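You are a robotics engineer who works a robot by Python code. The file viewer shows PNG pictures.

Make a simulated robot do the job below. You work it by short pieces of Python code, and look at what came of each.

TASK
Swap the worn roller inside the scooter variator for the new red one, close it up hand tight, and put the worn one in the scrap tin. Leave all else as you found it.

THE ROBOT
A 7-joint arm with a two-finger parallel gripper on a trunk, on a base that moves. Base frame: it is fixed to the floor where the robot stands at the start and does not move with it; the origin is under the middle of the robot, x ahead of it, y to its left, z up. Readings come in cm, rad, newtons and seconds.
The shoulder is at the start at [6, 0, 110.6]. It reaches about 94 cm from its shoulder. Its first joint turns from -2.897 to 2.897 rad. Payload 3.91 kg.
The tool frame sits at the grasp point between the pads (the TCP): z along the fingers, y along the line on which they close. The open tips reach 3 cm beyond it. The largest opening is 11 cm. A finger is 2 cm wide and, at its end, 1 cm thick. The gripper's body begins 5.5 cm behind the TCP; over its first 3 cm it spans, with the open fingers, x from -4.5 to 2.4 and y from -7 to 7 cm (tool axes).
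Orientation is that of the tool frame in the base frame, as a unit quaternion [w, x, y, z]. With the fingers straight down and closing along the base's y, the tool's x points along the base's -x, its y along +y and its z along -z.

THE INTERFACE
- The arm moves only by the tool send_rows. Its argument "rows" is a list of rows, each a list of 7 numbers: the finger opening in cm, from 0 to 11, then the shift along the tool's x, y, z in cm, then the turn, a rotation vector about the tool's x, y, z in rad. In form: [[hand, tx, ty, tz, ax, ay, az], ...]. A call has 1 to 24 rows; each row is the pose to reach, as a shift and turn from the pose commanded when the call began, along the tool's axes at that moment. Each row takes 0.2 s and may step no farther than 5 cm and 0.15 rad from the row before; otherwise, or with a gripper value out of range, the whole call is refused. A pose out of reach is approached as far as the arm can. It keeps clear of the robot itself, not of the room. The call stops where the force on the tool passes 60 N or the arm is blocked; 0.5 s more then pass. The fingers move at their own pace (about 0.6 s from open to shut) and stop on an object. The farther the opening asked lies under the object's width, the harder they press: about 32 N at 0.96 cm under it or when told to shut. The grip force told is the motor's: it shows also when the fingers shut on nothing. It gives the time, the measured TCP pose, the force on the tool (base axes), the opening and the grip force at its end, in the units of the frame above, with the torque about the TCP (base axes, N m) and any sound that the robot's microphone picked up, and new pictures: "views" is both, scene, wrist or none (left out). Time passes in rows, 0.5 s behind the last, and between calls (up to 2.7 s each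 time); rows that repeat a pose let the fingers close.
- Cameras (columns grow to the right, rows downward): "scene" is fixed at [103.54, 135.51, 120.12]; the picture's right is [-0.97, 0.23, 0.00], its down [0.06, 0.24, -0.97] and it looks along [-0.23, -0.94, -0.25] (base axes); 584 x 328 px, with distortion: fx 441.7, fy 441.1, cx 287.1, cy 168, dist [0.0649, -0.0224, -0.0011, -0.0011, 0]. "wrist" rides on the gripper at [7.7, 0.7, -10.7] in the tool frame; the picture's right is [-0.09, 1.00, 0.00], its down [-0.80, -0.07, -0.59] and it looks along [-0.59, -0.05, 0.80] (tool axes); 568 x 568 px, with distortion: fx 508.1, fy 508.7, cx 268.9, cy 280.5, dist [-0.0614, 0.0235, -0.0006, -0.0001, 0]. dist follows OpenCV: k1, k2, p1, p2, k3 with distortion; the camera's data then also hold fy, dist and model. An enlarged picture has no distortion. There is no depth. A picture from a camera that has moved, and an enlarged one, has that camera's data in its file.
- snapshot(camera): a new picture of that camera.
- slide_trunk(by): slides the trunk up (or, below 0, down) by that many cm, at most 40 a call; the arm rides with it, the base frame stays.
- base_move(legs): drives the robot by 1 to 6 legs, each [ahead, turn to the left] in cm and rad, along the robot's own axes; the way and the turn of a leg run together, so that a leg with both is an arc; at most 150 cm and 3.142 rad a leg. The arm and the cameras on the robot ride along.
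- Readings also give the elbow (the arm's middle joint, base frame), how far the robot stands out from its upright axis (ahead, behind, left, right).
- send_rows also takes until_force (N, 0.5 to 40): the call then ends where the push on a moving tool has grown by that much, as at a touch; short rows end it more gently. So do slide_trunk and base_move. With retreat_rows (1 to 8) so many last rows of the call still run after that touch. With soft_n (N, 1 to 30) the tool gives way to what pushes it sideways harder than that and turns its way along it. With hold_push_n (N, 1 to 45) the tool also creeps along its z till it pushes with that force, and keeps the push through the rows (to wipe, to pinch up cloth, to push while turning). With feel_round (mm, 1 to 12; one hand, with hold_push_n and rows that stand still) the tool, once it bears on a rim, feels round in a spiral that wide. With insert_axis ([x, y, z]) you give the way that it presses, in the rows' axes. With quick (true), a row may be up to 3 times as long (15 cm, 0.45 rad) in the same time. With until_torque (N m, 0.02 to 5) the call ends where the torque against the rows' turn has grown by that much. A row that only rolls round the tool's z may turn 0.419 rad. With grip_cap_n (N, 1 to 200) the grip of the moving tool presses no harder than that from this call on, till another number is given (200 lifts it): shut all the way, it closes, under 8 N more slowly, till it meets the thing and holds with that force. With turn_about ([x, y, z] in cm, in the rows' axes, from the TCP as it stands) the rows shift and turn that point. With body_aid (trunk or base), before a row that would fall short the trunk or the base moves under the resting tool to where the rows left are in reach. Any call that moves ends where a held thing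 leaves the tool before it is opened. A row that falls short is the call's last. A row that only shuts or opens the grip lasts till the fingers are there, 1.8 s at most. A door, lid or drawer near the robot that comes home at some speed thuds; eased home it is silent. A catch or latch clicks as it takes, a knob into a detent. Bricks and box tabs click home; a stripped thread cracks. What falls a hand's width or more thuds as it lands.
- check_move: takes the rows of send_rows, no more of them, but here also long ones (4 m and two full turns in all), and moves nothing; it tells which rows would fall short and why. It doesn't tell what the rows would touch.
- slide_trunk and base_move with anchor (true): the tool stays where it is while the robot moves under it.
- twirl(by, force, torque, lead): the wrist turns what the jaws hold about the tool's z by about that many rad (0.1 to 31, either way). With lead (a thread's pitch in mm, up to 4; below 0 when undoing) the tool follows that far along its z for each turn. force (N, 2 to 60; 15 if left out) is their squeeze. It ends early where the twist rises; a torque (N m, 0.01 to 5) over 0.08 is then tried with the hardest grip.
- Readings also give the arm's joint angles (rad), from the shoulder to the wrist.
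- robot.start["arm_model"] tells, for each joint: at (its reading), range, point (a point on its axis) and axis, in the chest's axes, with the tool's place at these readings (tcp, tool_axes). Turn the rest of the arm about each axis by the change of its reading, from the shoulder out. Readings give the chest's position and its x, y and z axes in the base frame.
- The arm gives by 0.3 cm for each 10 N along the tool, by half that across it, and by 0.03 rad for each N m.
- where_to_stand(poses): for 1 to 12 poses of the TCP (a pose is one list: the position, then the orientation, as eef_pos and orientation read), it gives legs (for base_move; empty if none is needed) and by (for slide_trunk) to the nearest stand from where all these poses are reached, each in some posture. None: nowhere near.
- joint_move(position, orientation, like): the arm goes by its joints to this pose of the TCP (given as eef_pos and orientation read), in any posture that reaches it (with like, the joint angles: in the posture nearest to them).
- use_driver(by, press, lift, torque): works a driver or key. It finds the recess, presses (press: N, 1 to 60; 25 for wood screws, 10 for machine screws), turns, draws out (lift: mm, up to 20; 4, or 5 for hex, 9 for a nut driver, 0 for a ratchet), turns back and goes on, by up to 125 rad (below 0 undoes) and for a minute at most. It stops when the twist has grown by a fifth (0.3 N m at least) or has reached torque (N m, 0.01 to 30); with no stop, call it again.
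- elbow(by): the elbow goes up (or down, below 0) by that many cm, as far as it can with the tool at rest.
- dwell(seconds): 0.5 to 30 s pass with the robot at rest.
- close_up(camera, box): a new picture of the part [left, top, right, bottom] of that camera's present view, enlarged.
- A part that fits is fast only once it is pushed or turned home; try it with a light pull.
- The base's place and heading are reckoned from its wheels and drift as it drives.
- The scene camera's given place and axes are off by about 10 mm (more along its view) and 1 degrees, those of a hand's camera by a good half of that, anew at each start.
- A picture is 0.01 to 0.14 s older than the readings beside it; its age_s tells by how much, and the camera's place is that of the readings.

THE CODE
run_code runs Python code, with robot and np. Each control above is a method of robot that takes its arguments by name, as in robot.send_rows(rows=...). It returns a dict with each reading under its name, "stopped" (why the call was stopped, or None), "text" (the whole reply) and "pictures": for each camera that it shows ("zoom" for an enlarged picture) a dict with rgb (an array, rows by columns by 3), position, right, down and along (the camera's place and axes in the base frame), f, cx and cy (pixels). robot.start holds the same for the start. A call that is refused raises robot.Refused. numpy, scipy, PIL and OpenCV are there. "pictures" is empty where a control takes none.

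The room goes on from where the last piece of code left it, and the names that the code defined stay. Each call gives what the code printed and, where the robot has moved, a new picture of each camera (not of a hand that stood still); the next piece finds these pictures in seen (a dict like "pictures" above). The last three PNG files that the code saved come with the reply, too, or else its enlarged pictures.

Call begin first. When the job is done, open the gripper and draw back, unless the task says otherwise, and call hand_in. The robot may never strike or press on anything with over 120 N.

Request:
begin()

```text
The code runs in /workdir/runs/start0.
clock: 0.0
eef_pos: [31.17, -33.72, 107.96]
orientation: [0.0, 0.0, 1.0, 0.0]
ft_force: [-0.3, -0.2, -0.3]
wrist_torque: [0.0, 0.01, 0.02]
gripper_width: 11.0
gripper_force: 0.1
joint angles: [0.049, 0.393, -1.066, 2.005, 0.415, 0.979, -1.321]
elbow: [22.1, -4.25, 145.29]
trunk travel left (down, up): [-55.1, 5.9]
robot x, y, heading: [0.01, 0.24, -0.0]
stands out: [35.9, 25.0, 25.8, 40.8]
chest position: [-0.09, -0.03, 110.56]
chest axes: [[1.0, 0.0, 0.0], [0.0, 1.0, 0.0], [0.0, 0.0, 1.0]]
at 0 s; pictures: scene, wrist
```

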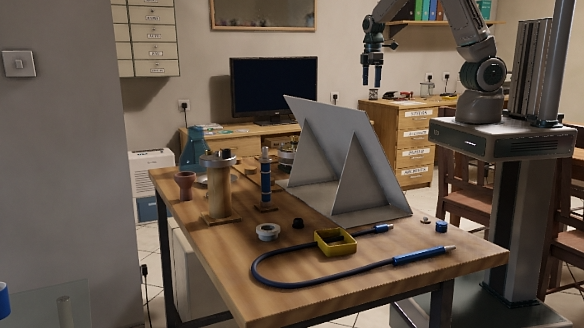

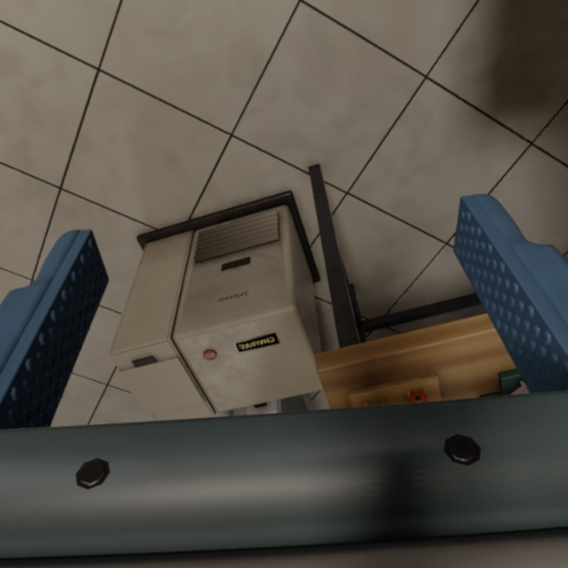

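```python
print(robot.start.keys())
print(robot.start['arm_model'])
for k,v in robot.start['pictures'].items():
    print(k,{a:b for a,b in v.items() if a!='rgb'})
from PIL import Image
r=robot.close_up(camera='scene',box=[140,90,360,250]); Image.fromarray(r['pictures']['zoom']['rgb']).save('a.png')
print(r['text'])
r=robot.close_up(camera='scene',box=[230,180,510,320]); Image.fromarray(r['pictures']['zoom']['rgb']).save('b.png')
```

```text
dict_keys(['stopped', 'text', 'clock', 'eef_pos', 'orientation', 'ft_force', 'wrist_torque', 'gripper_width', 'gripper_force', 'joint angles', 'elbow', 'trunk travel left (down, up)', 'robot x, y, heading', 'stands out', 'chest position', 'chest axes', 'pictures', 'arm_model'])
{'at': [0.04974, 0.3927, -1.0657, 2.00573, 0.41504, 0.97983, -1.32174], 'range': [[-2.86234, 2.86234], [-1.46608, 2.05949], [-2.56563, 2.56563], [0.03491, 2.56563], [-2.86234, 2.86234], [-2.00713, 2.00713], [-3.00197, 3.00197]], 'point': [[6.0, 0.0, -15.99], [6.0, 0.0, 0.01], [10.35, -0.21, 10.54], [22.04, -4.11, 34.41], [26.29, -14.61, 31.05], [31.15, -33.77, 17.79], [31.15, -33.77, 10.79]], 'axis': [[0.0, 0.0, -1.0], [0.0497, 0.9988, 0.0], [0.3822, -0.019, 0.9239], [0.8315, 0.4432, -0.3349], [0.2046, -0.8048, -0.5572], [0.9692, 0.2463, 0.0], [0.0, 0.0, -1.0]], 'slides': [False, False, False, False, False, False, False], 'tcp': [31.15, -33.77, -2.71], 'tool_axes': [[-1.0, 0.0002, 0.0], [0.0002, 1.0, 0.0], [0.0, 0.0, -1.0]]}
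scene {'position': array([103.54, 135.51, 120.12]), 'right': array([-0.9724,  0.2333,  0.    ]), 'down': array([ 0.0587,  0.2446, -0.9678]), 'along': array([-0.2258, -0.9411, -0.2515]), 'f': 441.7, 'cx': 287.1, 'cy': 168.0, 'fy': 441.1, 'dist': array([ 0.0649, -0.0224, -0.0011, -0.0011,  0.    ]), 'model': 'radial', 'age_s': 0.043}
wrist {'position': array([ 23.32, -33.07, 118.5 ]), 'right': array([ 8.840e-02,  9.961e-01, -1.000e-04]), 'down': array([ 0.801 , -0.071 ,  0.5944]), 'along': array([ 0.5921, -0.0526, -0.8042]), 'f': 508.1, 'cx': 268.9, 'cy': 280.5, 'fy': 508.7, 'dist': array([-0.0614,  0.0235, -0.0006, -0.0001,  0.    ]), 'model': 'radial', 'age_s': 0.046}
2.05 times; it has an f, cx and cy of its own
at 0 s; pictures: a.png, b.png
```

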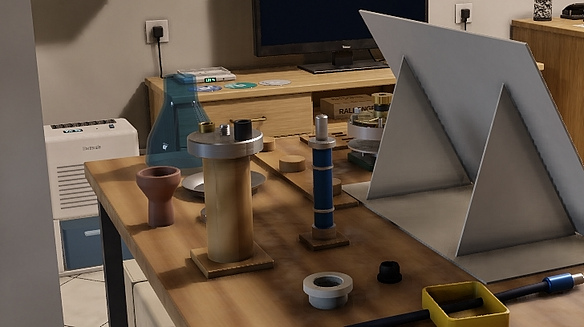

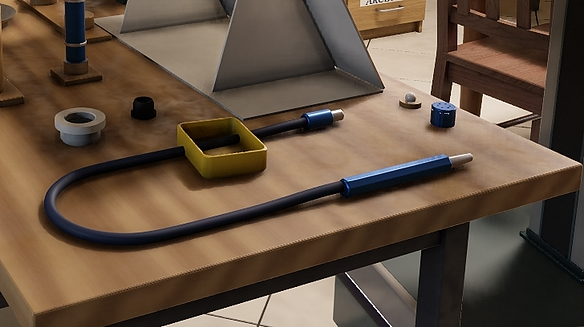

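```python
r=robot.close_up(camera='scene',box=[225,120,325,190]); Image.fromarray(r['pictures']['zoom']['rgb']).save('a.png')
r=robot.close_up(camera='scene',box=[165,115,265,200]); Image.fromarray(r['pictures']['zoom']['rgb']).save('b.png')
r=robot.close_up(camera='scene',box=[330,0,584,328]); Image.fromarray(r['pictures']['zoom']['rgb']).save('c.png')
```

```text
at 0 s; pictures: a.png, b.png, c.png
```

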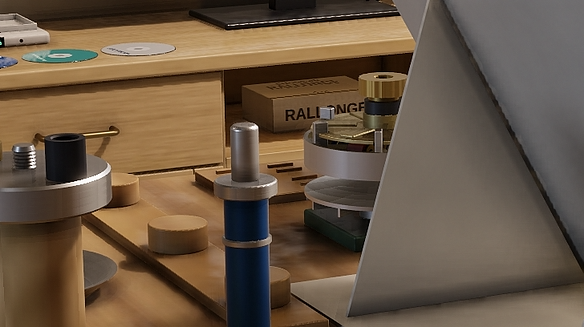

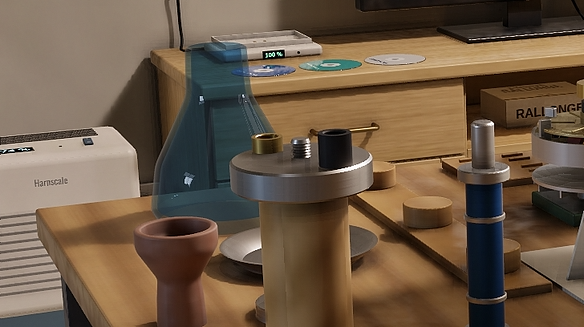

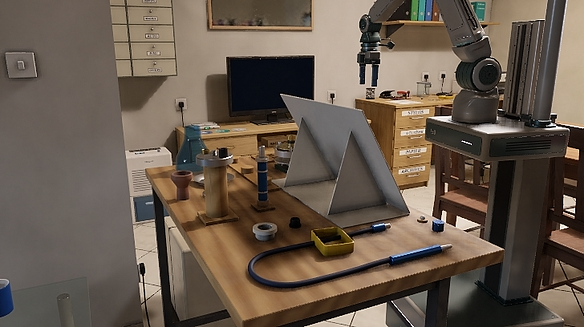

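```python
import cv2, numpy as np
from scipy.spatial.transform import Rotation as Rot
np.set_printoptions(precision=3,suppress=True,linewidth=160)
def ray(p,u,v):
    fy=p.get('fy',p['f'])
    if 'dist' in p and p['dist'] is not None:
        K=np.array([[p['f'],0,p['cx']],[0,fy,p['cy']],[0,0,1.]])
        x,y=cv2.undistortPoints(np.array([[[u,v]]],float),K,np.array(p['dist'],float))[0,0]
    else:
        x,y=(u-p['cx'])/p['f'],(v-p['cy'])/fy
    d=np.array(p['along'])+x*np.array(p['right'])+y*np.array(p['down'])
    return np.array(p['position'],float),d/np.linalg.norm(d)
def atz(p,u,v,z):
    o,d=ray(p,u,v); return o+d*(z-o[2])/d[2]
def proj(p,X):
    X=np.atleast_2d(np.array(X,float))-np.array(p['position'])
    c=np.stack([X@p['right'],X@p['down'],X@p['along']],1)
    K=np.array([[p['f'],0,p['cx']],[0,p.get('fy',p['f']),p['cy']],[0,0,1.]])
    dist=np.array(p['dist'],float) if p.get('dist') is not None else np.zeros(5)
    return cv2.projectPoints(c,np.zeros(3),np.zeros(3),K,dist)[0][:,0]
def tri(obs):
    A=np.zeros((3,3));b=np.zeros(3);L=[]
    for p,u,v in obs:
        o,d=ray(p,u,v);M=np.eye(3)-np.outer(d,d);A+=M;b+=M@o;L.append((o,M))
    X=np.linalg.solve(A,b)
    return X,[round(float(np.linalg.norm(M@(X-o))),3) for o,M in L]
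S0=robot.start['pictures']['scene']
for z in (70,75,80):
    print(z)
    for n,(u,v) in dict(cornerR=(508,249),cornerN=(245,321),cornerF=(148,170),stand1=(412,214),stand2=(337,228),stand3=(275,183),var=(285,170)).items():
        print(' ',n,atz(S0,u,v,z))
```

```text
70
  cornerR [21.984 43.74  70.   ]
  cornerN [93.796 60.195 70.   ]
  cornerF [118.916 -62.831  70.   ]
  stand1 [33.288 14.493 70.   ]
  stand2 [60.674 20.146 70.   ]
  stand3 [ 68.794 -29.996  70.   ]
  var [ 60.271 -48.82   70.   ]
75
  cornerR [30.12  52.895 75.   ]
  cornerN [94.768 67.708 75.   ]
  cornerF [117.382 -43.044  75.   ]
  stand1 [40.296 26.566 75.   ]
  stand2 [64.951 31.654 75.   ]
  stand3 [ 72.26  -13.485  75.   ]
  var [ 64.587 -30.431  75.   ]
80
  cornerR [38.256 62.05  80.   ]
  cornerN [95.74  75.222 80.   ]
  cornerF [115.848 -23.257  80.   ]
  stand1 [47.304 38.639 80.   ]
  stand2 [69.227 43.163 80.   ]
  stand3 [75.726  3.026 80.   ]
  var [ 68.904 -12.043  80.   ]
at 0 s; pictures: none, as the robot has not moved
```

```python
last=dict(robot.start)
def Rq(q): return Rot.from_quat([q[1],q[2],q[3],q[0]])
def qR(R):
    q=R.as_quat(); return [float(q[3]),float(q[0]),float(q[1]),float(q[2])]
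def pose(): return np.array(last['eef_pos'],float),Rq(last['orientation'])
def upd(r):
    global last
    if 'eef_pos' in r: last=r
    return r
def brief(r):
    print('t',r.get('clock'),'pos',r['eef_pos'],'q',r['orientation'],'F',r['ft_force'],'T',r['wrist_torque'],'w',r['gripper_width'],'gf',r['gripper_force'],'stop',r['stopped'])
HAND=11.0
def mkrows(p,R,hand,step=4.0,astep=0.13):
    p0,R0=pose()
    d=R0.inv().apply(np.array(p,float)-p0); rv=(R0.inv()*R).as_rotvec()
    n=max(1,int(np.ceil(max(np.linalg.norm(d)/step,np.linalg.norm(rv)/astep))))
    return [[float(hand)]+[float(x) for x in d*i/n]+[float(x) for x in rv*i/n] for i in range(1,n+1)]
def go(p=None,R=None,hand=None,step=4.0,astep=0.13,views='none',quiet=False,**kw):
    global HAND
    p0,R0=pose()
    if p is None:p=p0
    if R is None:R=R0
    if hand is not None: HAND=hand
    for _ in range(8):
        rows=mkrows(p,R,HAND,step,astep)
        more=len(rows)>24
        r=upd(robot.send_rows(rows=rows[:24],views=views if not more else 'none',**kw))
        if r['stopped'] or not more: break
    if not quiet or r['stopped']: brief(r)
    return r
Rdown=Rq([0,0,1,0])
def RD(yaw=0,pitch=0):
    # yaw about base z (deg); pitch>0 swings fingers toward the camera's looking side
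    return Rot.from_euler('z',yaw,degrees=True)*Rot.from_euler('y',-pitch,degrees=True)*Rdown
def save(p,name): Image.fromarray(p['rgb']).save(name)
def snap(cam='wrist',name=None):
    p=robot.snapshot(camera=cam)['pictures'][cam]
    if name: save(p,name)
    return p
def zoom(box,name=None,cam='wrist'):
    p=robot.close_up(camera=cam,box=[int(b) for b in box])['pictures']['zoom']
    if name: save(p,name)
    return p
print(RD(0,20).as_matrix())
r=upd(robot.slide_trunk(by=5)); brief(r)
rows=mkrows([40,-28,122],RD(30,12),11)
print(robot.check_move(rows=rows)['text'])
r=go([40,-28,122],RD(30,12))
print(r['text'])
```

```text
[[-0.94   0.     0.342]
 [ 0.     1.     0.   ]
 [-0.342  0.    -0.94 ]]
t 1.2 pos [31.16, -33.81, 112.84] q [0.0, 0.0, 1.0, 0.0] F [1.1, -0.7, -0.2] T [-0.01, -0.01, -0.01] w 11.0 gf 0.0 stop None
every row is in reach
t 2.7 pos [40.12, -28.14, 122.0] q [0.101, -0.258, 0.96, 0.027] F [0.0, 0.7, -0.1] T [-0.03, 0.03, 0.01] w 11.0 gf 0.0 stop None
clock: 2.7
eef_pos: [40.12, -28.14, 122.0]
orientation: [0.101, -0.258, 0.96, 0.027]
ft_force: [0.0, 0.7, -0.1]
wrist_torque: [-0.03, 0.03, 0.01]
gripper_width: 11.0
gripper_force: 0.0
joint angles: [-0.002, 0.216, -0.904, 1.84, 0.414, 1.162, -1.58]
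elbow: [16.51, -3.11, 152.47]
joints allow a turn about the tool's z of: [5.236, -1.396]
trunk travel left (down, up): [-60.1, 0.9]
robot x, y, heading: [0.01, 0.24, -0.0]
stands out: [44.6, 25.0, 25.8, 35.9]
chest position: [-0.02, -0.1, 115.67]
chest axes: [[1.0, 0.0, 0.0], [0.0, 1.0, 0.0002], [0.0, -0.0002, 1.0]]
at 3 s; pictures: scene, wrist
```

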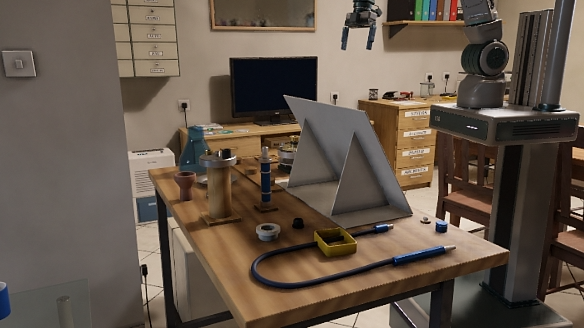

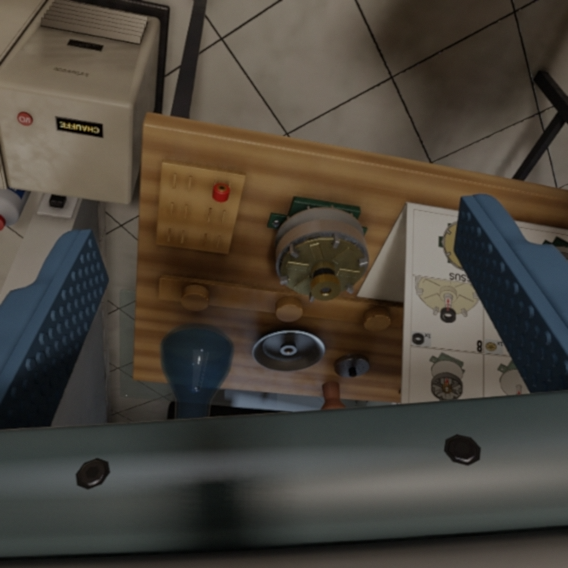

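```python
W1=seen['wrist']
def saver(p,name,k=2): Image.fromarray(np.rot90(p['rgb'],k).copy()).save(name)
z1=zoom([255,185,385,315]);saver(z1,'a.png')
z2=zoom([140,150,260,270]);saver(z2,'b.png')
z3=zoom([380,190,568,410]);saver(z3,'c.png')
```

```text
at 3 s; pictures: a.png, b.png, c.png
```

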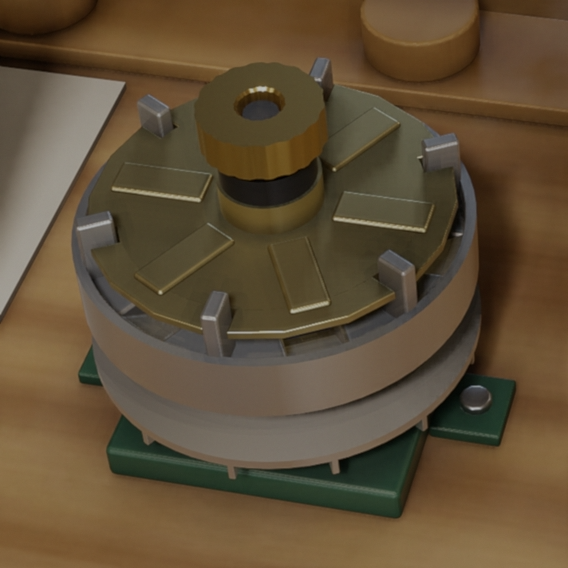

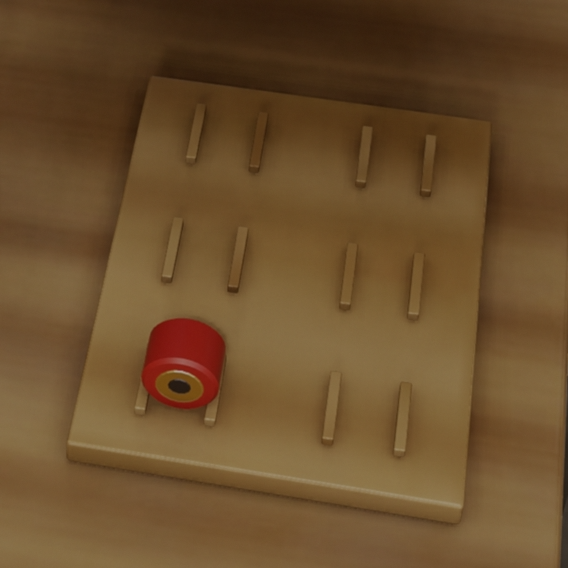

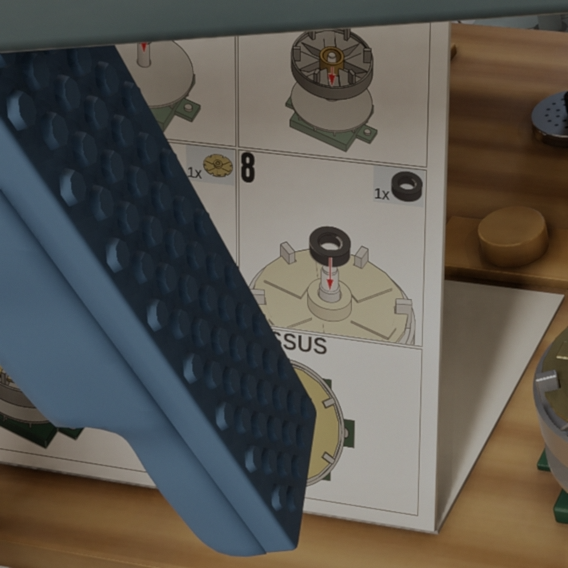

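```python
r=go([36,-10,122],RD(35,12),views='wrist'); W2=r['pictures']['wrist']; saver(W2,'a.png')
```

```text
t 4.2 pos [35.97, -9.74, 122.23] q [0.101, -0.297, 0.949, 0.03] F [0.9, 0.8, 0.0] T [-0.02, 0.0, 0.02] w 11.0 gf 0.1 stop None
at 4 s; pictures: scene, wrist, a.png
```

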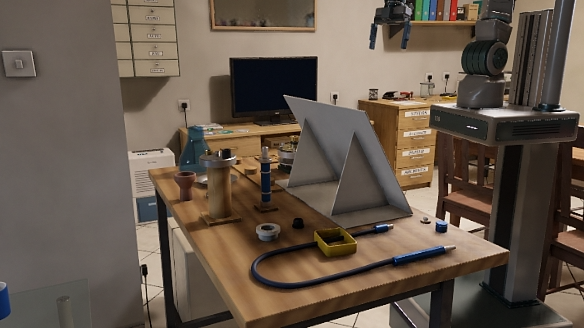

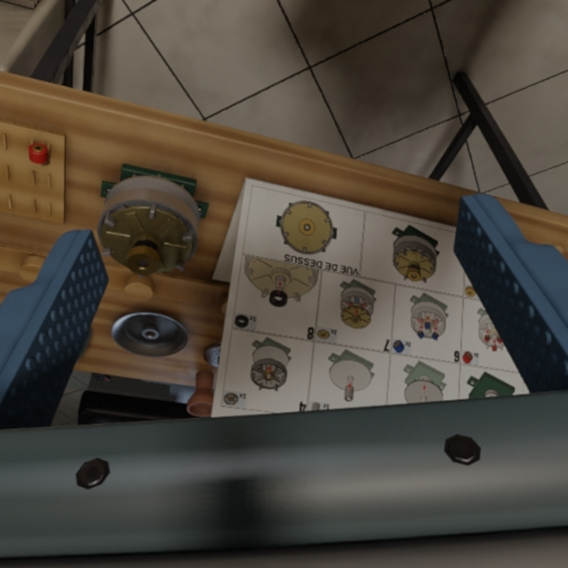

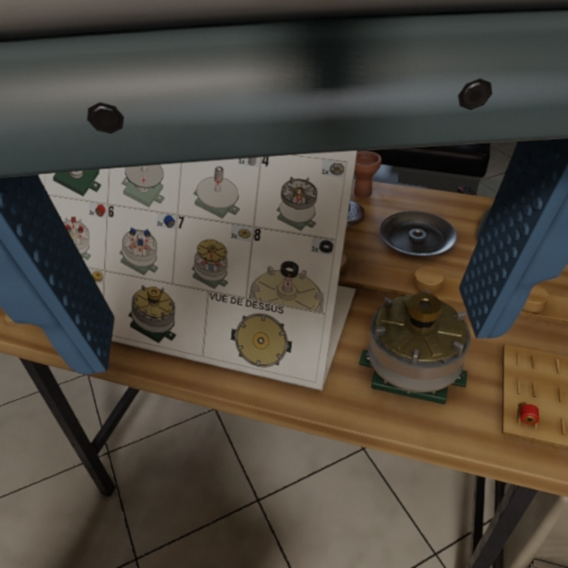

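```python
r=go([37,0,122],RD(22,25),views='wrist'); W3=r['pictures']['wrist']
```

```text
t 5.5 pos [36.95, 0.07, 121.95] q [0.211, -0.188, 0.958, 0.042] F [-0.1, 0.0, -0.1] T [-0.02, -0.03, -0.01] w 11.0 gf 0.1 stop None
at 5 s; pictures: scene, wrist
```

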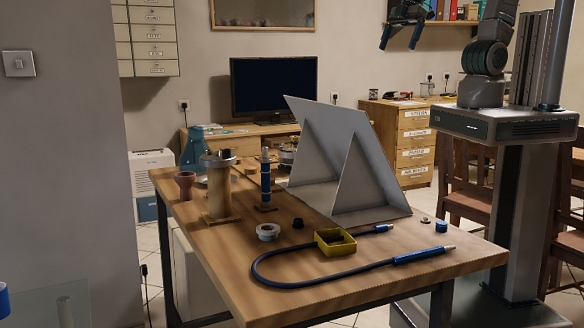

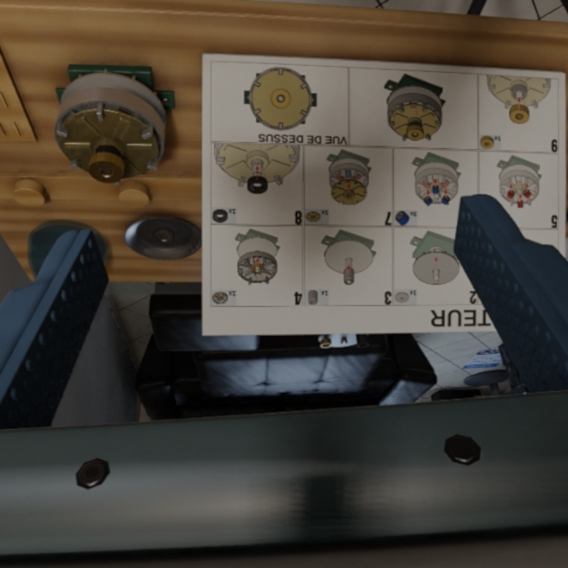

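```python
saver(zoom([385,55,568,238]),'a.png');saver(zoom([205,55,395,245]),'b.png');saver(zoom([205,150,480,340]),'c.png')
```

```text
at 5 s; pictures: a.png, b.png, c.png
```

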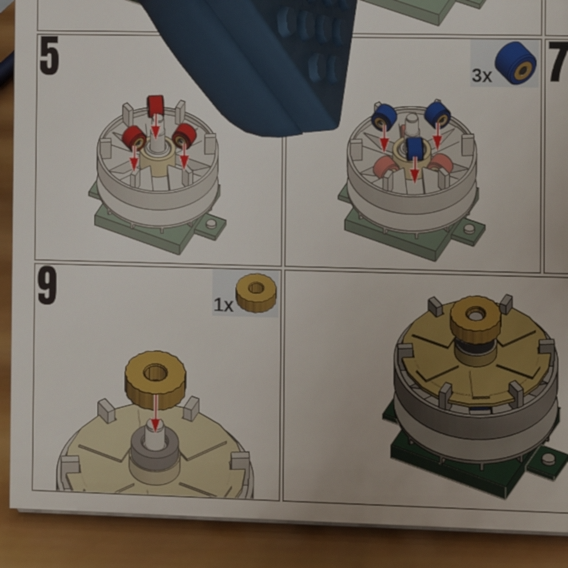

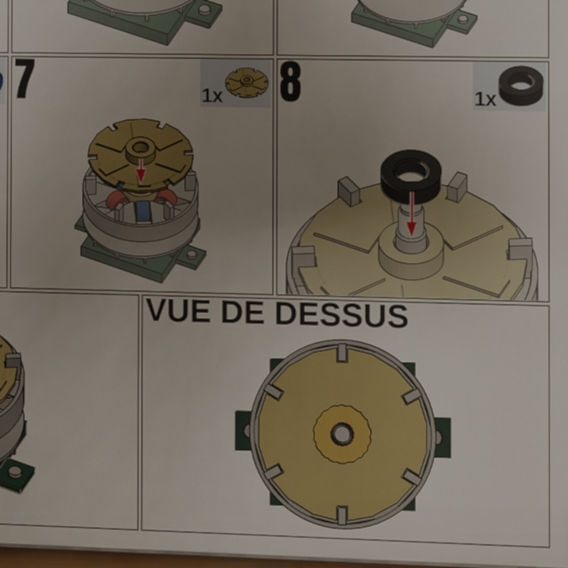

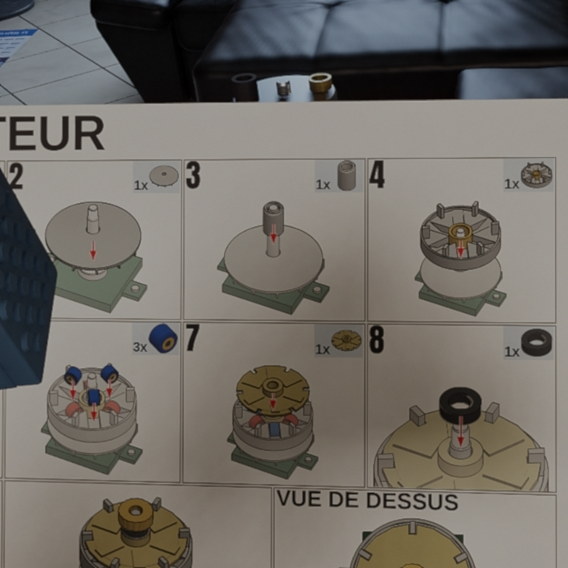

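```python
print('nut',tri([(W1,326,291),(W2,144,264),(W3,107,170)]))
print('card corner',tri([(W1,408,203),(W2,247,179),(W3,203,54)]))
print('red',tri([(W1,221,192),(W2,39,154)]))
print('card top', tri([(W3,202,335),(S0,283,95)]))
print('dish',tri([(W1,288,350),(W2,150,333),(W3,164,238)]))
r=go([36,18,122],RD(22,25),views='wrist'); W4=r['pictures']['wrist']
saver(zoom([150,60,420,330]),'a.png')
```

```text
nut (array([69.675, -6.13 , 91.998]), [0.087, 0.214, 0.13])
card corner (array([61.068,  2.087, 81.299]), [0.189, 0.259, 0.119])
red (array([ 68.844, -20.396,  81.93 ]), [0.187, 0.187])
card top (array([ 73.493,   5.032, 107.955]), [0.001, 0.001])
dish (array([96.289,  2.66 , 81.837]), [0.144, 0.107, 0.105])
t 6.9 pos [36.12, 17.93, 121.79] q [0.211, -0.188, 0.958, 0.041] F [-0.5, -0.9, 0.1] T [0.01, 0.0, 0.01] w 11.0 gf 0.0 stop None
at 7 s; pictures: scene, wrist, a.png
```

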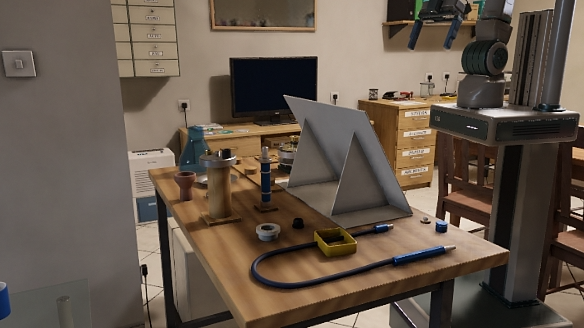

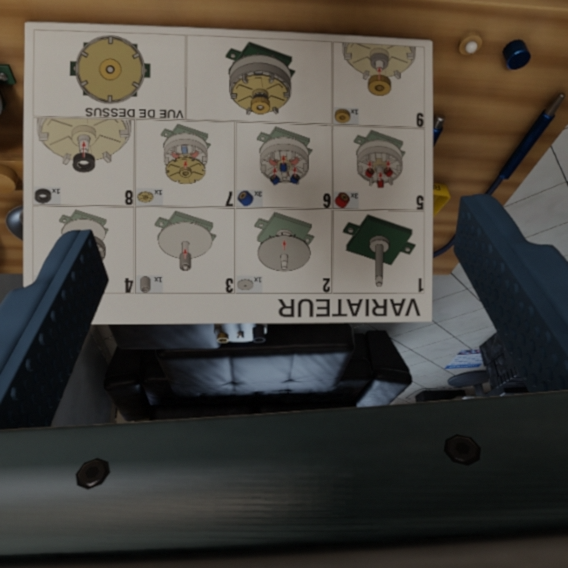

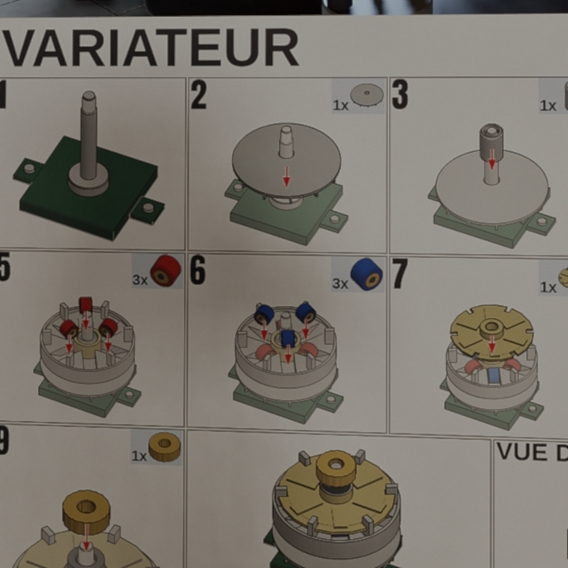

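```python
print(atz(S0,335,250,81))
rows=mkrows([46,48,116],RD(15,10),11); print(robot.check_move(rows=rows)['text'])
r=go([42,46,122],RD(15,10));r=go([46,50,112],RD(15,5),views='wrist'); W5=r['pictures']['wrist']
print(r['text'])
```

```text
[74.483 56.51  81.   ]
every row is in reach
t 9.0 pos [42.07, 46.06, 122.37] q [0.087, -0.128, 0.988, 0.011] F [-0.6, 0.6, -0.7] T [0.04, -0.02, 0.01] w 11.0 gf 0.1 stop None
t 10.0 pos [45.85, 49.84, 111.86] q [0.045, -0.128, 0.991, 0.007] F [-1.4, 0.1, 0.5] T [0.02, -0.02, -0.03] w 11.0 gf 0.1 stop None
clock: 10.0
eef_pos: [45.85, 49.84, 111.86]
orientation: [0.045, -0.128, 0.991, 0.007]
ft_force: [-1.4, 0.1, 0.5]
wrist_torque: [0.02, -0.02, -0.03]
gripper_width: 11.0
gripper_force: 0.1
joint angles: [-0.653, 0.778, 0.473, 1.201, -0.415, 1.18, 0.887]
elbow: [28.27, 19.07, 140.3]
joints allow a turn about the tool's z of: [2.793, -4.189]
trunk travel left (down, up): [-60.1, 0.9]
robot x, y, heading: [0.01, 0.24, -0.0]
stands out: [50.1, 25.0, 56.9, 25.8]
chest position: [-0.03, -0.05, 115.65]
chest axes: [[1.0, 0.0, 0.0001], [0.0, 1.0, -0.0002], [-0.0001, 0.0002, 1.0]]
at 10 s; pictures: scene, wrist
```

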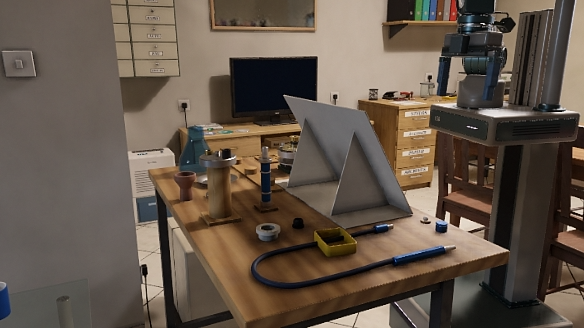

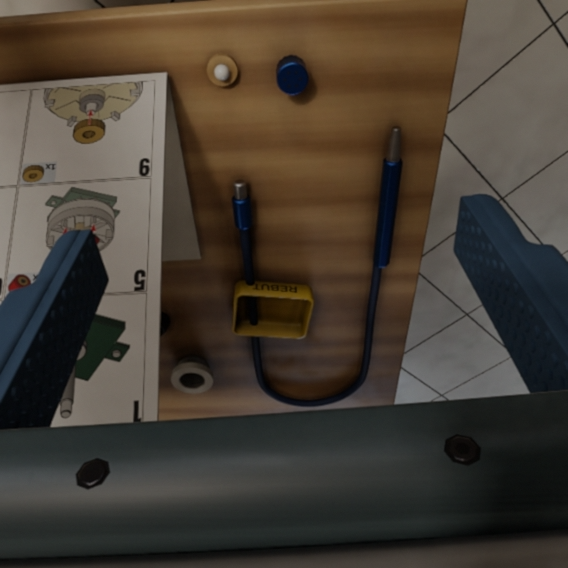

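```python
zt=zoom([220,260,325,365]);saver(zt,'a.png'); zs=zoom([300,215,372,265],'b.png',cam='scene')
```

```text
at 10 s; pictures: a.png, b.png
```

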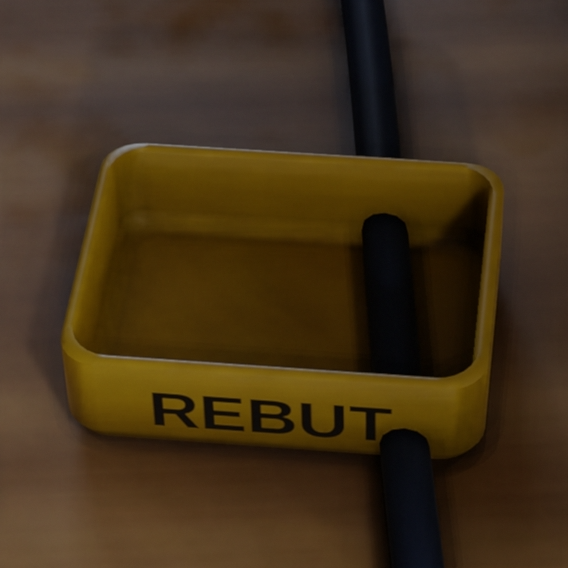

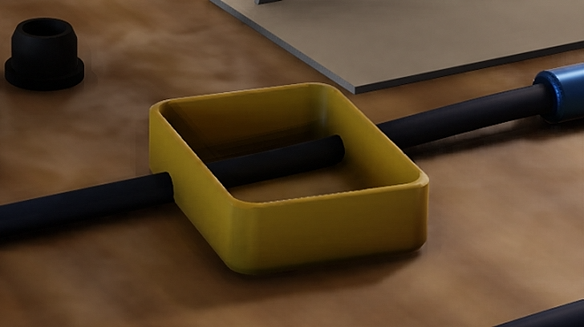

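```python
def f(u,v): return 567-u,567-v
for n,a,b in [('fl',(115,148),(235,208)),('fr',(498,172),(152,105)),('nr',(485,372),(330,85)),('nl',(68,350),(428,182))]:
    print(n,tri([(zt,*f(*a)),(zs,*b)]), atz(zt,*f(*a),83.8))
r=go([42,46,122],RD(15,5),quiet=True)
r=go([45,-8,122],RD(15,0),quiet=True)
r=go([62,-9,116],RD(15,0),views='wrist'); V=[r['pictures']['wrist']]
print(r['text'])
```

```text
fl (array([77.589, 59.699, 83.754]), [0.387, 0.387]) [78.027 59.556 83.8  ]
fr (array([77.805, 51.876, 83.947]), [0.434, 0.434]) [78.529 51.712 83.8  ]
nr (array([71.845, 51.569, 84.112]), [0.698, 0.698]) [72.965 51.277 83.8  ]
nl (array([71.523, 59.413, 83.923]), [0.569, 0.569]) [72.285 59.226 83.8  ]
t 15.7 pos [61.88, -8.99, 115.83] q [-0.002, -0.129, 0.992, -0.001] F [-0.5, 0.2, 0.3] T [0.02, -0.05, -0.02] w 11.0 gf 0.0 stop None
clock: 15.7
eef_pos: [61.88, -8.99, 115.83]
orientation: [-0.002, -0.129, 0.992, -0.001]
ft_force: [-0.5, 0.2, 0.3]
wrist_torque: [0.02, -0.05, -0.02]
gripper_width: 11.0
gripper_force: 0.0
joint angles: [0.255, 0.545, 0.143, 1.422, -0.08, 1.183, -0.361]
elbow: [28.33, -5.28, 146.21]
joints allow a turn about the tool's z of: [4.014, -3.142]
trunk travel left (down, up): [-60.1, 0.9]
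robot x, y, heading: [0.01, 0.24, -0.0]
stands out: [66.6, 25.0, 25.8, 25.8]
chest position: [-0.04, -0.08, 115.63]
chest axes: [[1.0, 0.0, 0.0002], [0.0, 1.0, 0.0], [-0.0002, 0.0, 1.0]]
at 16 s; pictures: scene, wrist
```

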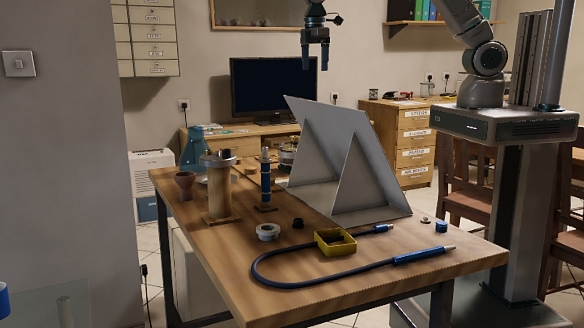

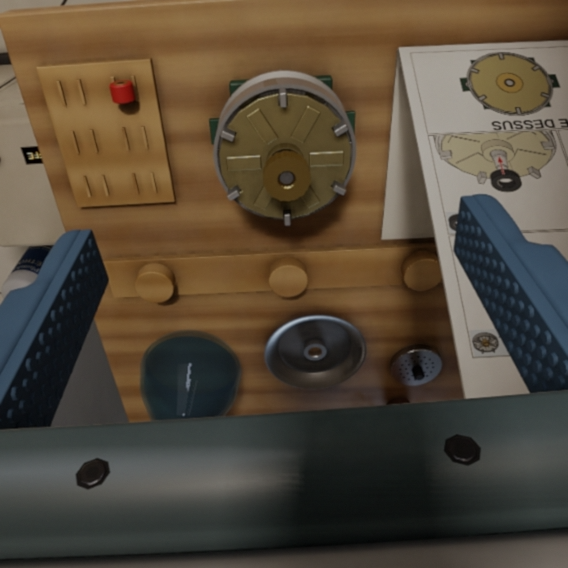

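```python
views=[]
def addview(name=None):
    p=snap('wrist'); views.append((p,pose()))
    if name: save(p,name)
    return p
addview()
zoom([270,0,370,80],'a.png',cam='scene')
go([68,-14,113],RD(90,0),astep=0.14);addview('b.png')
zoom([250,0,370,100],'c.png',cam='scene')
print(last['text'])
```

```text
t 18.1 pos [68.14, -13.82, 113.16] q [0.001, 0.711, -0.703, -0.001] F [0.4, 0.1, -0.9] T [-0.02, 0.01, 0.01] w 11.0 gf 0.1 stop None
clock: 18.1
eef_pos: [68.14, -13.82, 113.16]
orientation: [0.001, 0.711, -0.703, -0.001]
ft_force: [0.4, 0.1, -0.9]
wrist_torque: [-0.02, 0.01, 0.01]
gripper_width: 11.0
gripper_force: 0.1
joint angles: [0.419, 0.798, 0.391, 1.098, -0.29, 1.299, -1.639]
elbow: [33.81, -10.8, 139.82]
joints allow a turn about the tool's z of: [5.061, -1.571]
trunk travel left (down, up): [-60.1, 0.9]
robot x, y, heading: [0.01, 0.24, -0.0]
stands out: [75.3, 25.0, 25.8, 25.8]
chest position: [0.02, -0.1, 115.63]
chest axes: [[1.0, 0.0, -0.0004], [0.0, 1.0, 0.0002], [0.0004, -0.0002, 1.0]]
at 18 s; pictures: scene, wrist, a.png, b.png, c.png
```

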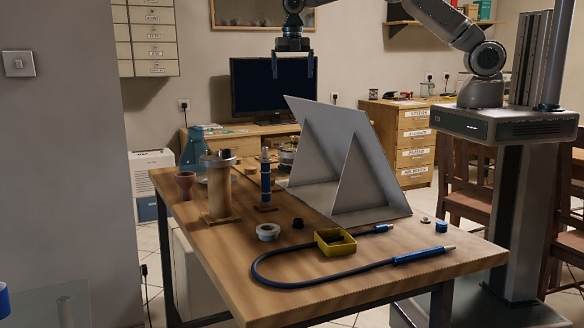

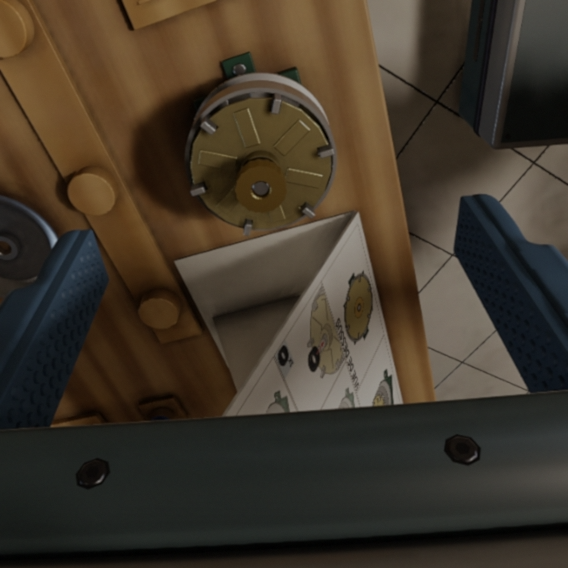

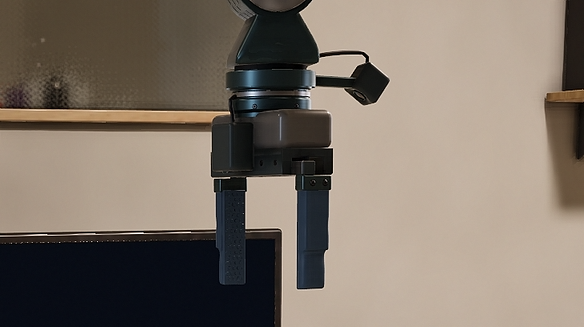

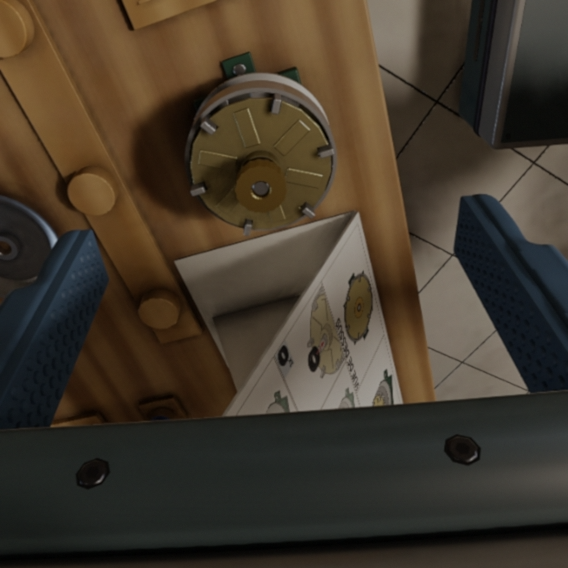

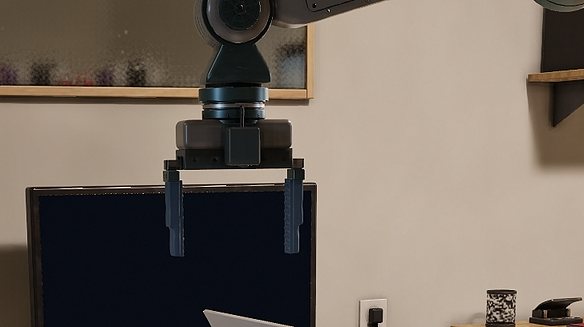

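```python
NUT=np.array([69.7,-6.1,92.0])
def zoomat(X,halfcm,name=None,ref=None):
    if ref is None: ref=snap('wrist')
    uv=proj(ref,X)[0]; dist=np.dot(np.array(X)-ref['position'],ref['along']); h=max(halfcm/dist*508,47.5)
    h=min(h,283)
    c=np.clip(uv,h,568-h)
    return zoom([round(c[0]-h),round(c[1]-h),round(c[0]-h)+round(2*h),round(c[1]-h)+round(2*h)],name)
CV=[]
def calview(name):
    p=snap('wrist'); z=zoomat(NUT-[0,0,2],6.2,name,p); CV.append(dict(full=p,z=z,pose=pose()))
calview('a.png')
go([69.7,-7.1,100],RD(90,0));calview('b.png')
go([70.7,-6.4,100],RD(165,0));calview('c.png')
print({k:v for k,v in CV[0]['z'].items() if k!='rgb'})
```

```text
t 19.3 pos [69.79, -7.25, 99.96] q [-0.001, -0.706, 0.708, 0.0] F [-0.1, 0.1, 0.2] T [-0.01, -0.01, 0.01] w 11.0 gf 0.1 stop None
t 21.8 pos [70.76, -6.37, 100.08] q [0.002, 0.991, -0.132, 0.002] F [-0.9, 0.6, -0.4] T [0.0, -0.01, 0.02] w 11.0 gf 0.1 stop None
{'position': array([ 67.55, -21.79, 123.91]), 'right': array([-0.997,  0.077,  0.002]), 'down': array([0.063, 0.802, 0.593]), 'along': array([ 0.044,  0.592, -0.805]), 'f': 1662.1, 'cx': 329.8, 'cy': 621.7, 'age_s': 0.032}
at 22 s; pictures: scene, wrist, a.png, b.png, c.png
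```

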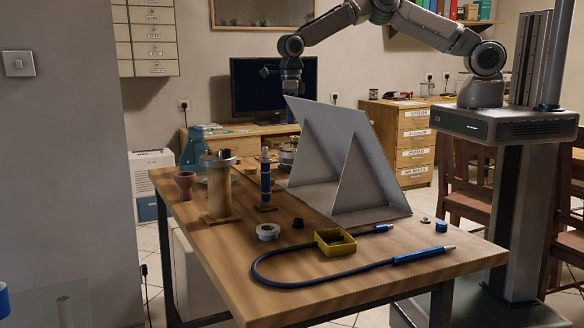

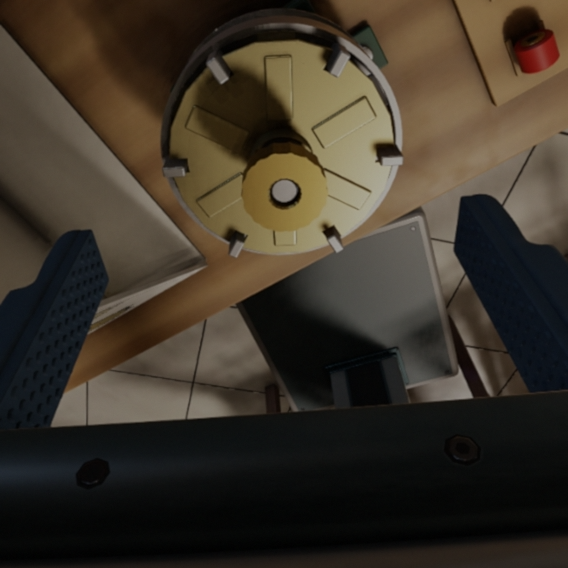

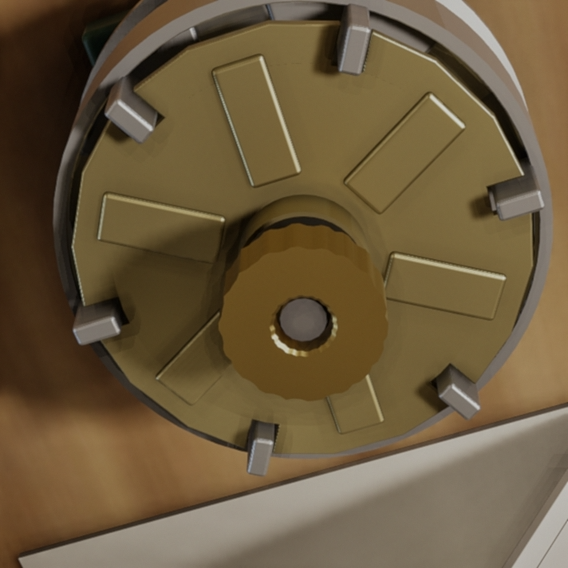

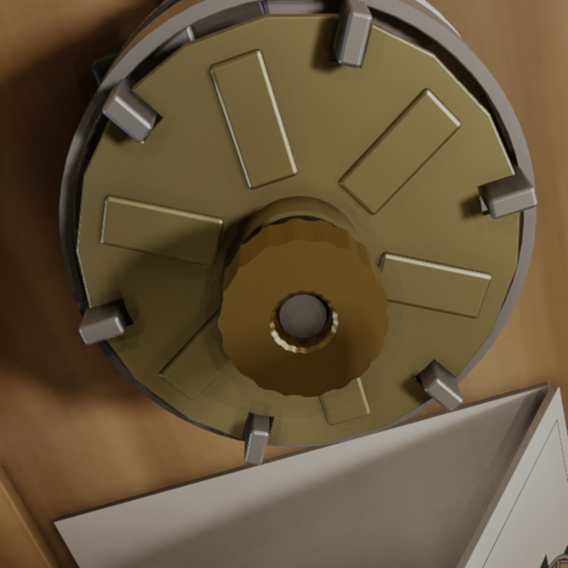

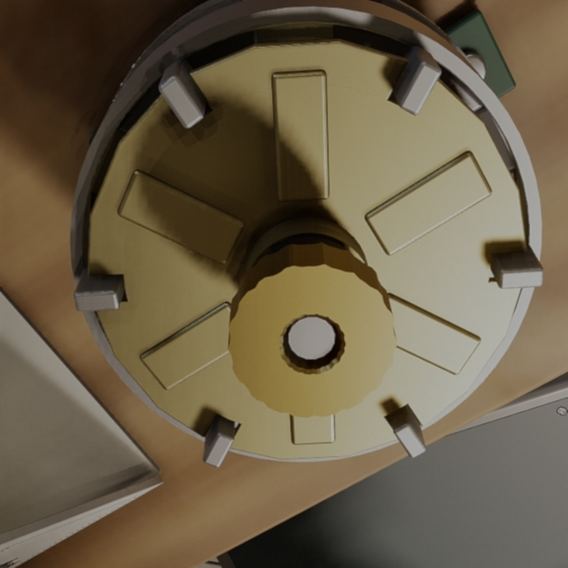

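```python
go([78,-7,112],RD(165,0));calview('a.png')
go([69.7,-8,112],RD(90,0),quiet=True)
go([68.7,-7.5,100],RD(15,0));calview('b.png')
go([61,-12,112],RD(15,0));calview('c.png')
```

```text
t 23.1 pos [77.28, -7.12, 111.34] q [-0.003, 0.991, -0.133, 0.001] F [0.1, 0.5, 0.1] T [0.02, -0.01, 0.02] w 11.0 gf 0.0 stop None
t 28.5 pos [68.55, -7.64, 99.95] q [-0.001, -0.13, 0.991, -0.001] F [0.2, 0.3, 0.1] T [-0.02, 0.01, 0.0] w 11.0 gf 0.1 stop None
t 29.7 pos [61.02, -12.02, 112.12] q [0.001, -0.132, 0.991, -0.001] F [0.4, -1.0, 0.6] T [0.0, 0.01, 0.0] w 11.0 gf 0.2 stop None
at 30 s; pictures: scene, wrist, a.png, b.png, c.png
```

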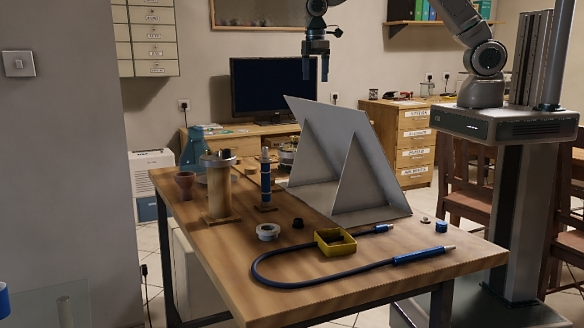

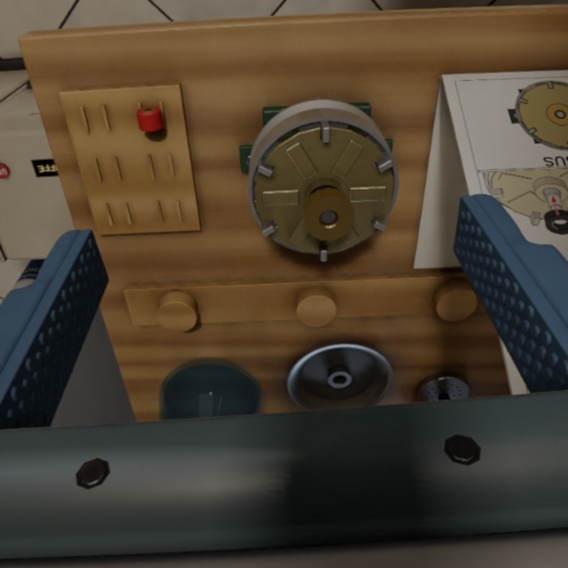

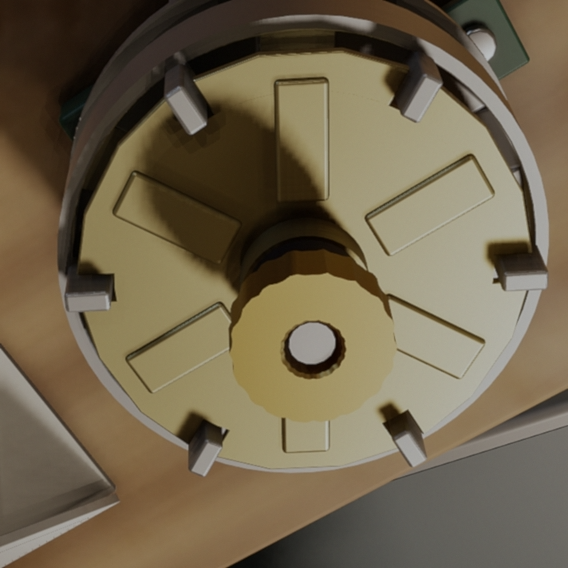

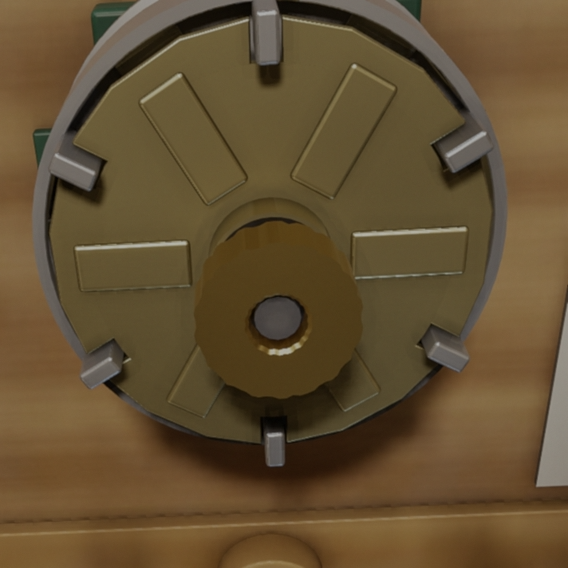

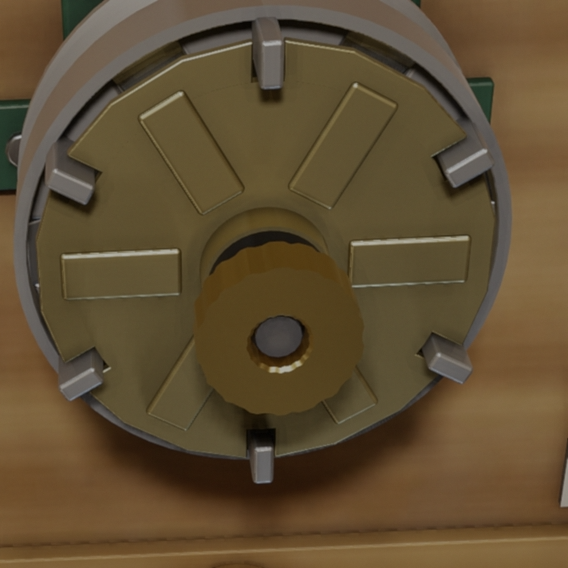

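```python
from scipy.optimize import least_squares
clicks=[
[(303,319),(214,70),(263,56),(300,173),(252,187),(431,93),(465,126),(380,212),(345,181),(395,253),(506,275),(494,319),(105,194),(225,217),(98,239),(157,378),(191,404),(339,433),(383,423)],
[(303,316),(211,65),(260,50),(297,174),(250,188),(428,89),(460,124),(373,214),(340,182),(384,254),(491,274),(479,317),(106,196),(223,219),(101,242),(161,374),(194,399),(327,423),(369,413)],
[(312,338),(273,72),(326,70),(328,199),(279,199),(471,151),(492,191),(388,254),(365,217),(480,340),(457,374),(135,170),(118,213),(243,224),(225,262),(140,356),(166,389),(226,302),(292,443),(334,442)],
[(313,343),(275,80),(327,78),(328,200),(279,201),(472,154),(495,194),(388,255),(365,218),(486,342),(462,378),(133,171),(113,213),(240,223),(222,262),(126,358),(152,393),(220,302),(284,452),(329,450)],
[(278,317),(139,101),(181,73),(247,179),(208,204),(355,64),(397,88),(332,198),(292,176),(353,232),(467,227),(463,272),(353,278),(75,246),(188,240),(191,285),(81,291),(168,402),(204,417),(346,411),(380,391)],
[(279,337),(139,118),(182,91),(244,190),(203,214),(356,83),(398,105),(331,208),(290,187),(351,240),(469,236),(468,281),(352,286),(62,255),(179,249),(180,293),(64,299),(147,412),(186,429),(338,423),(376,403)]]
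print(tri([(CV[i]['z'],*clicks[i][0]) for i in range(6)]))
print(tri([(CV[0]['z'],214,70),(CV[1]['z'],211,65),(CV[2]['z'],471,151),(CV[3]['z'],472,154),(CV[4]['z'],75,246),(CV[5]['z'],62,255)]))
for i in range(6):
    P=np.array([atz(CV[i]['z'],u,v,89) for u,v in clicks[i][1:]])
    print(i,CV[i]['pose'][0]); print(P[:4,:2].ravel())
    p0,R0=CV[i]['pose']; c=CV[i]['full']
    print('   cam in tool',R0.inv().apply(c['position']-p0),R0.inv().apply(c['along']),R0.inv().apply(c['right']))
```

```text
(array([69.373, -6.51 , 92.457]), [0.148, 0.071, 0.142, 0.096, 0.147, 0.204])
(array([ 70.614, -10.741,  88.452]), [0.324, 0.336, 0.102, 0.119, 0.406, 0.155])
0 [ 68.14 -13.82 113.16]
[ 70.775 -10.651  69.722 -10.861  69.174  -8.283  70.249  -8.048]
   cam in tool [  7.963   0.711 -10.748] [-0.591 -0.053  0.805] [-0.088  0.996  0.001]
1 [69.79 -7.25 99.96]
[ 70.821 -10.617  69.799 -10.809  69.238  -8.272  70.285  -8.06 ]
   cam in tool [  7.727   0.633 -10.528] [-0.592 -0.053  0.804] [-0.086  0.996  0.002]
2 [ 70.76  -6.37 100.08]
[73.791 -7.357 73.451 -8.389 70.916 -7.58  71.291 -6.564]
   cam in tool [  7.835   0.711 -10.503] [-0.592 -0.052  0.804] [-0.088  0.996  0.   ]
3 [ 77.28  -7.12 111.34]
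[73.751 -7.348 73.416 -8.384 70.842 -7.599 71.189 -6.581]
   cam in tool [  7.755   0.649 -10.465] [-0.593 -0.053  0.804] [-0.087  0.996  0.002]
4 [68.55 -7.64 99.95]
[66.586 -9.754 65.893 -8.97  67.799 -7.23  68.491 -7.98 ]
   cam in tool [  7.69    0.693 -10.554] [-0.592 -0.055  0.804] [-0.09   0.996  0.002]
5 [ 61.02 -12.02 112.12]
[66.806 -9.847 66.064 -9.073 68.016 -7.272 68.729 -8.029]
   cam in tool [  7.737   0.68  -10.785] [-0.593 -0.053  0.804] [-0.089  0.996  0.   ]
at 30 s; pictures: none, as the robot has not moved
```

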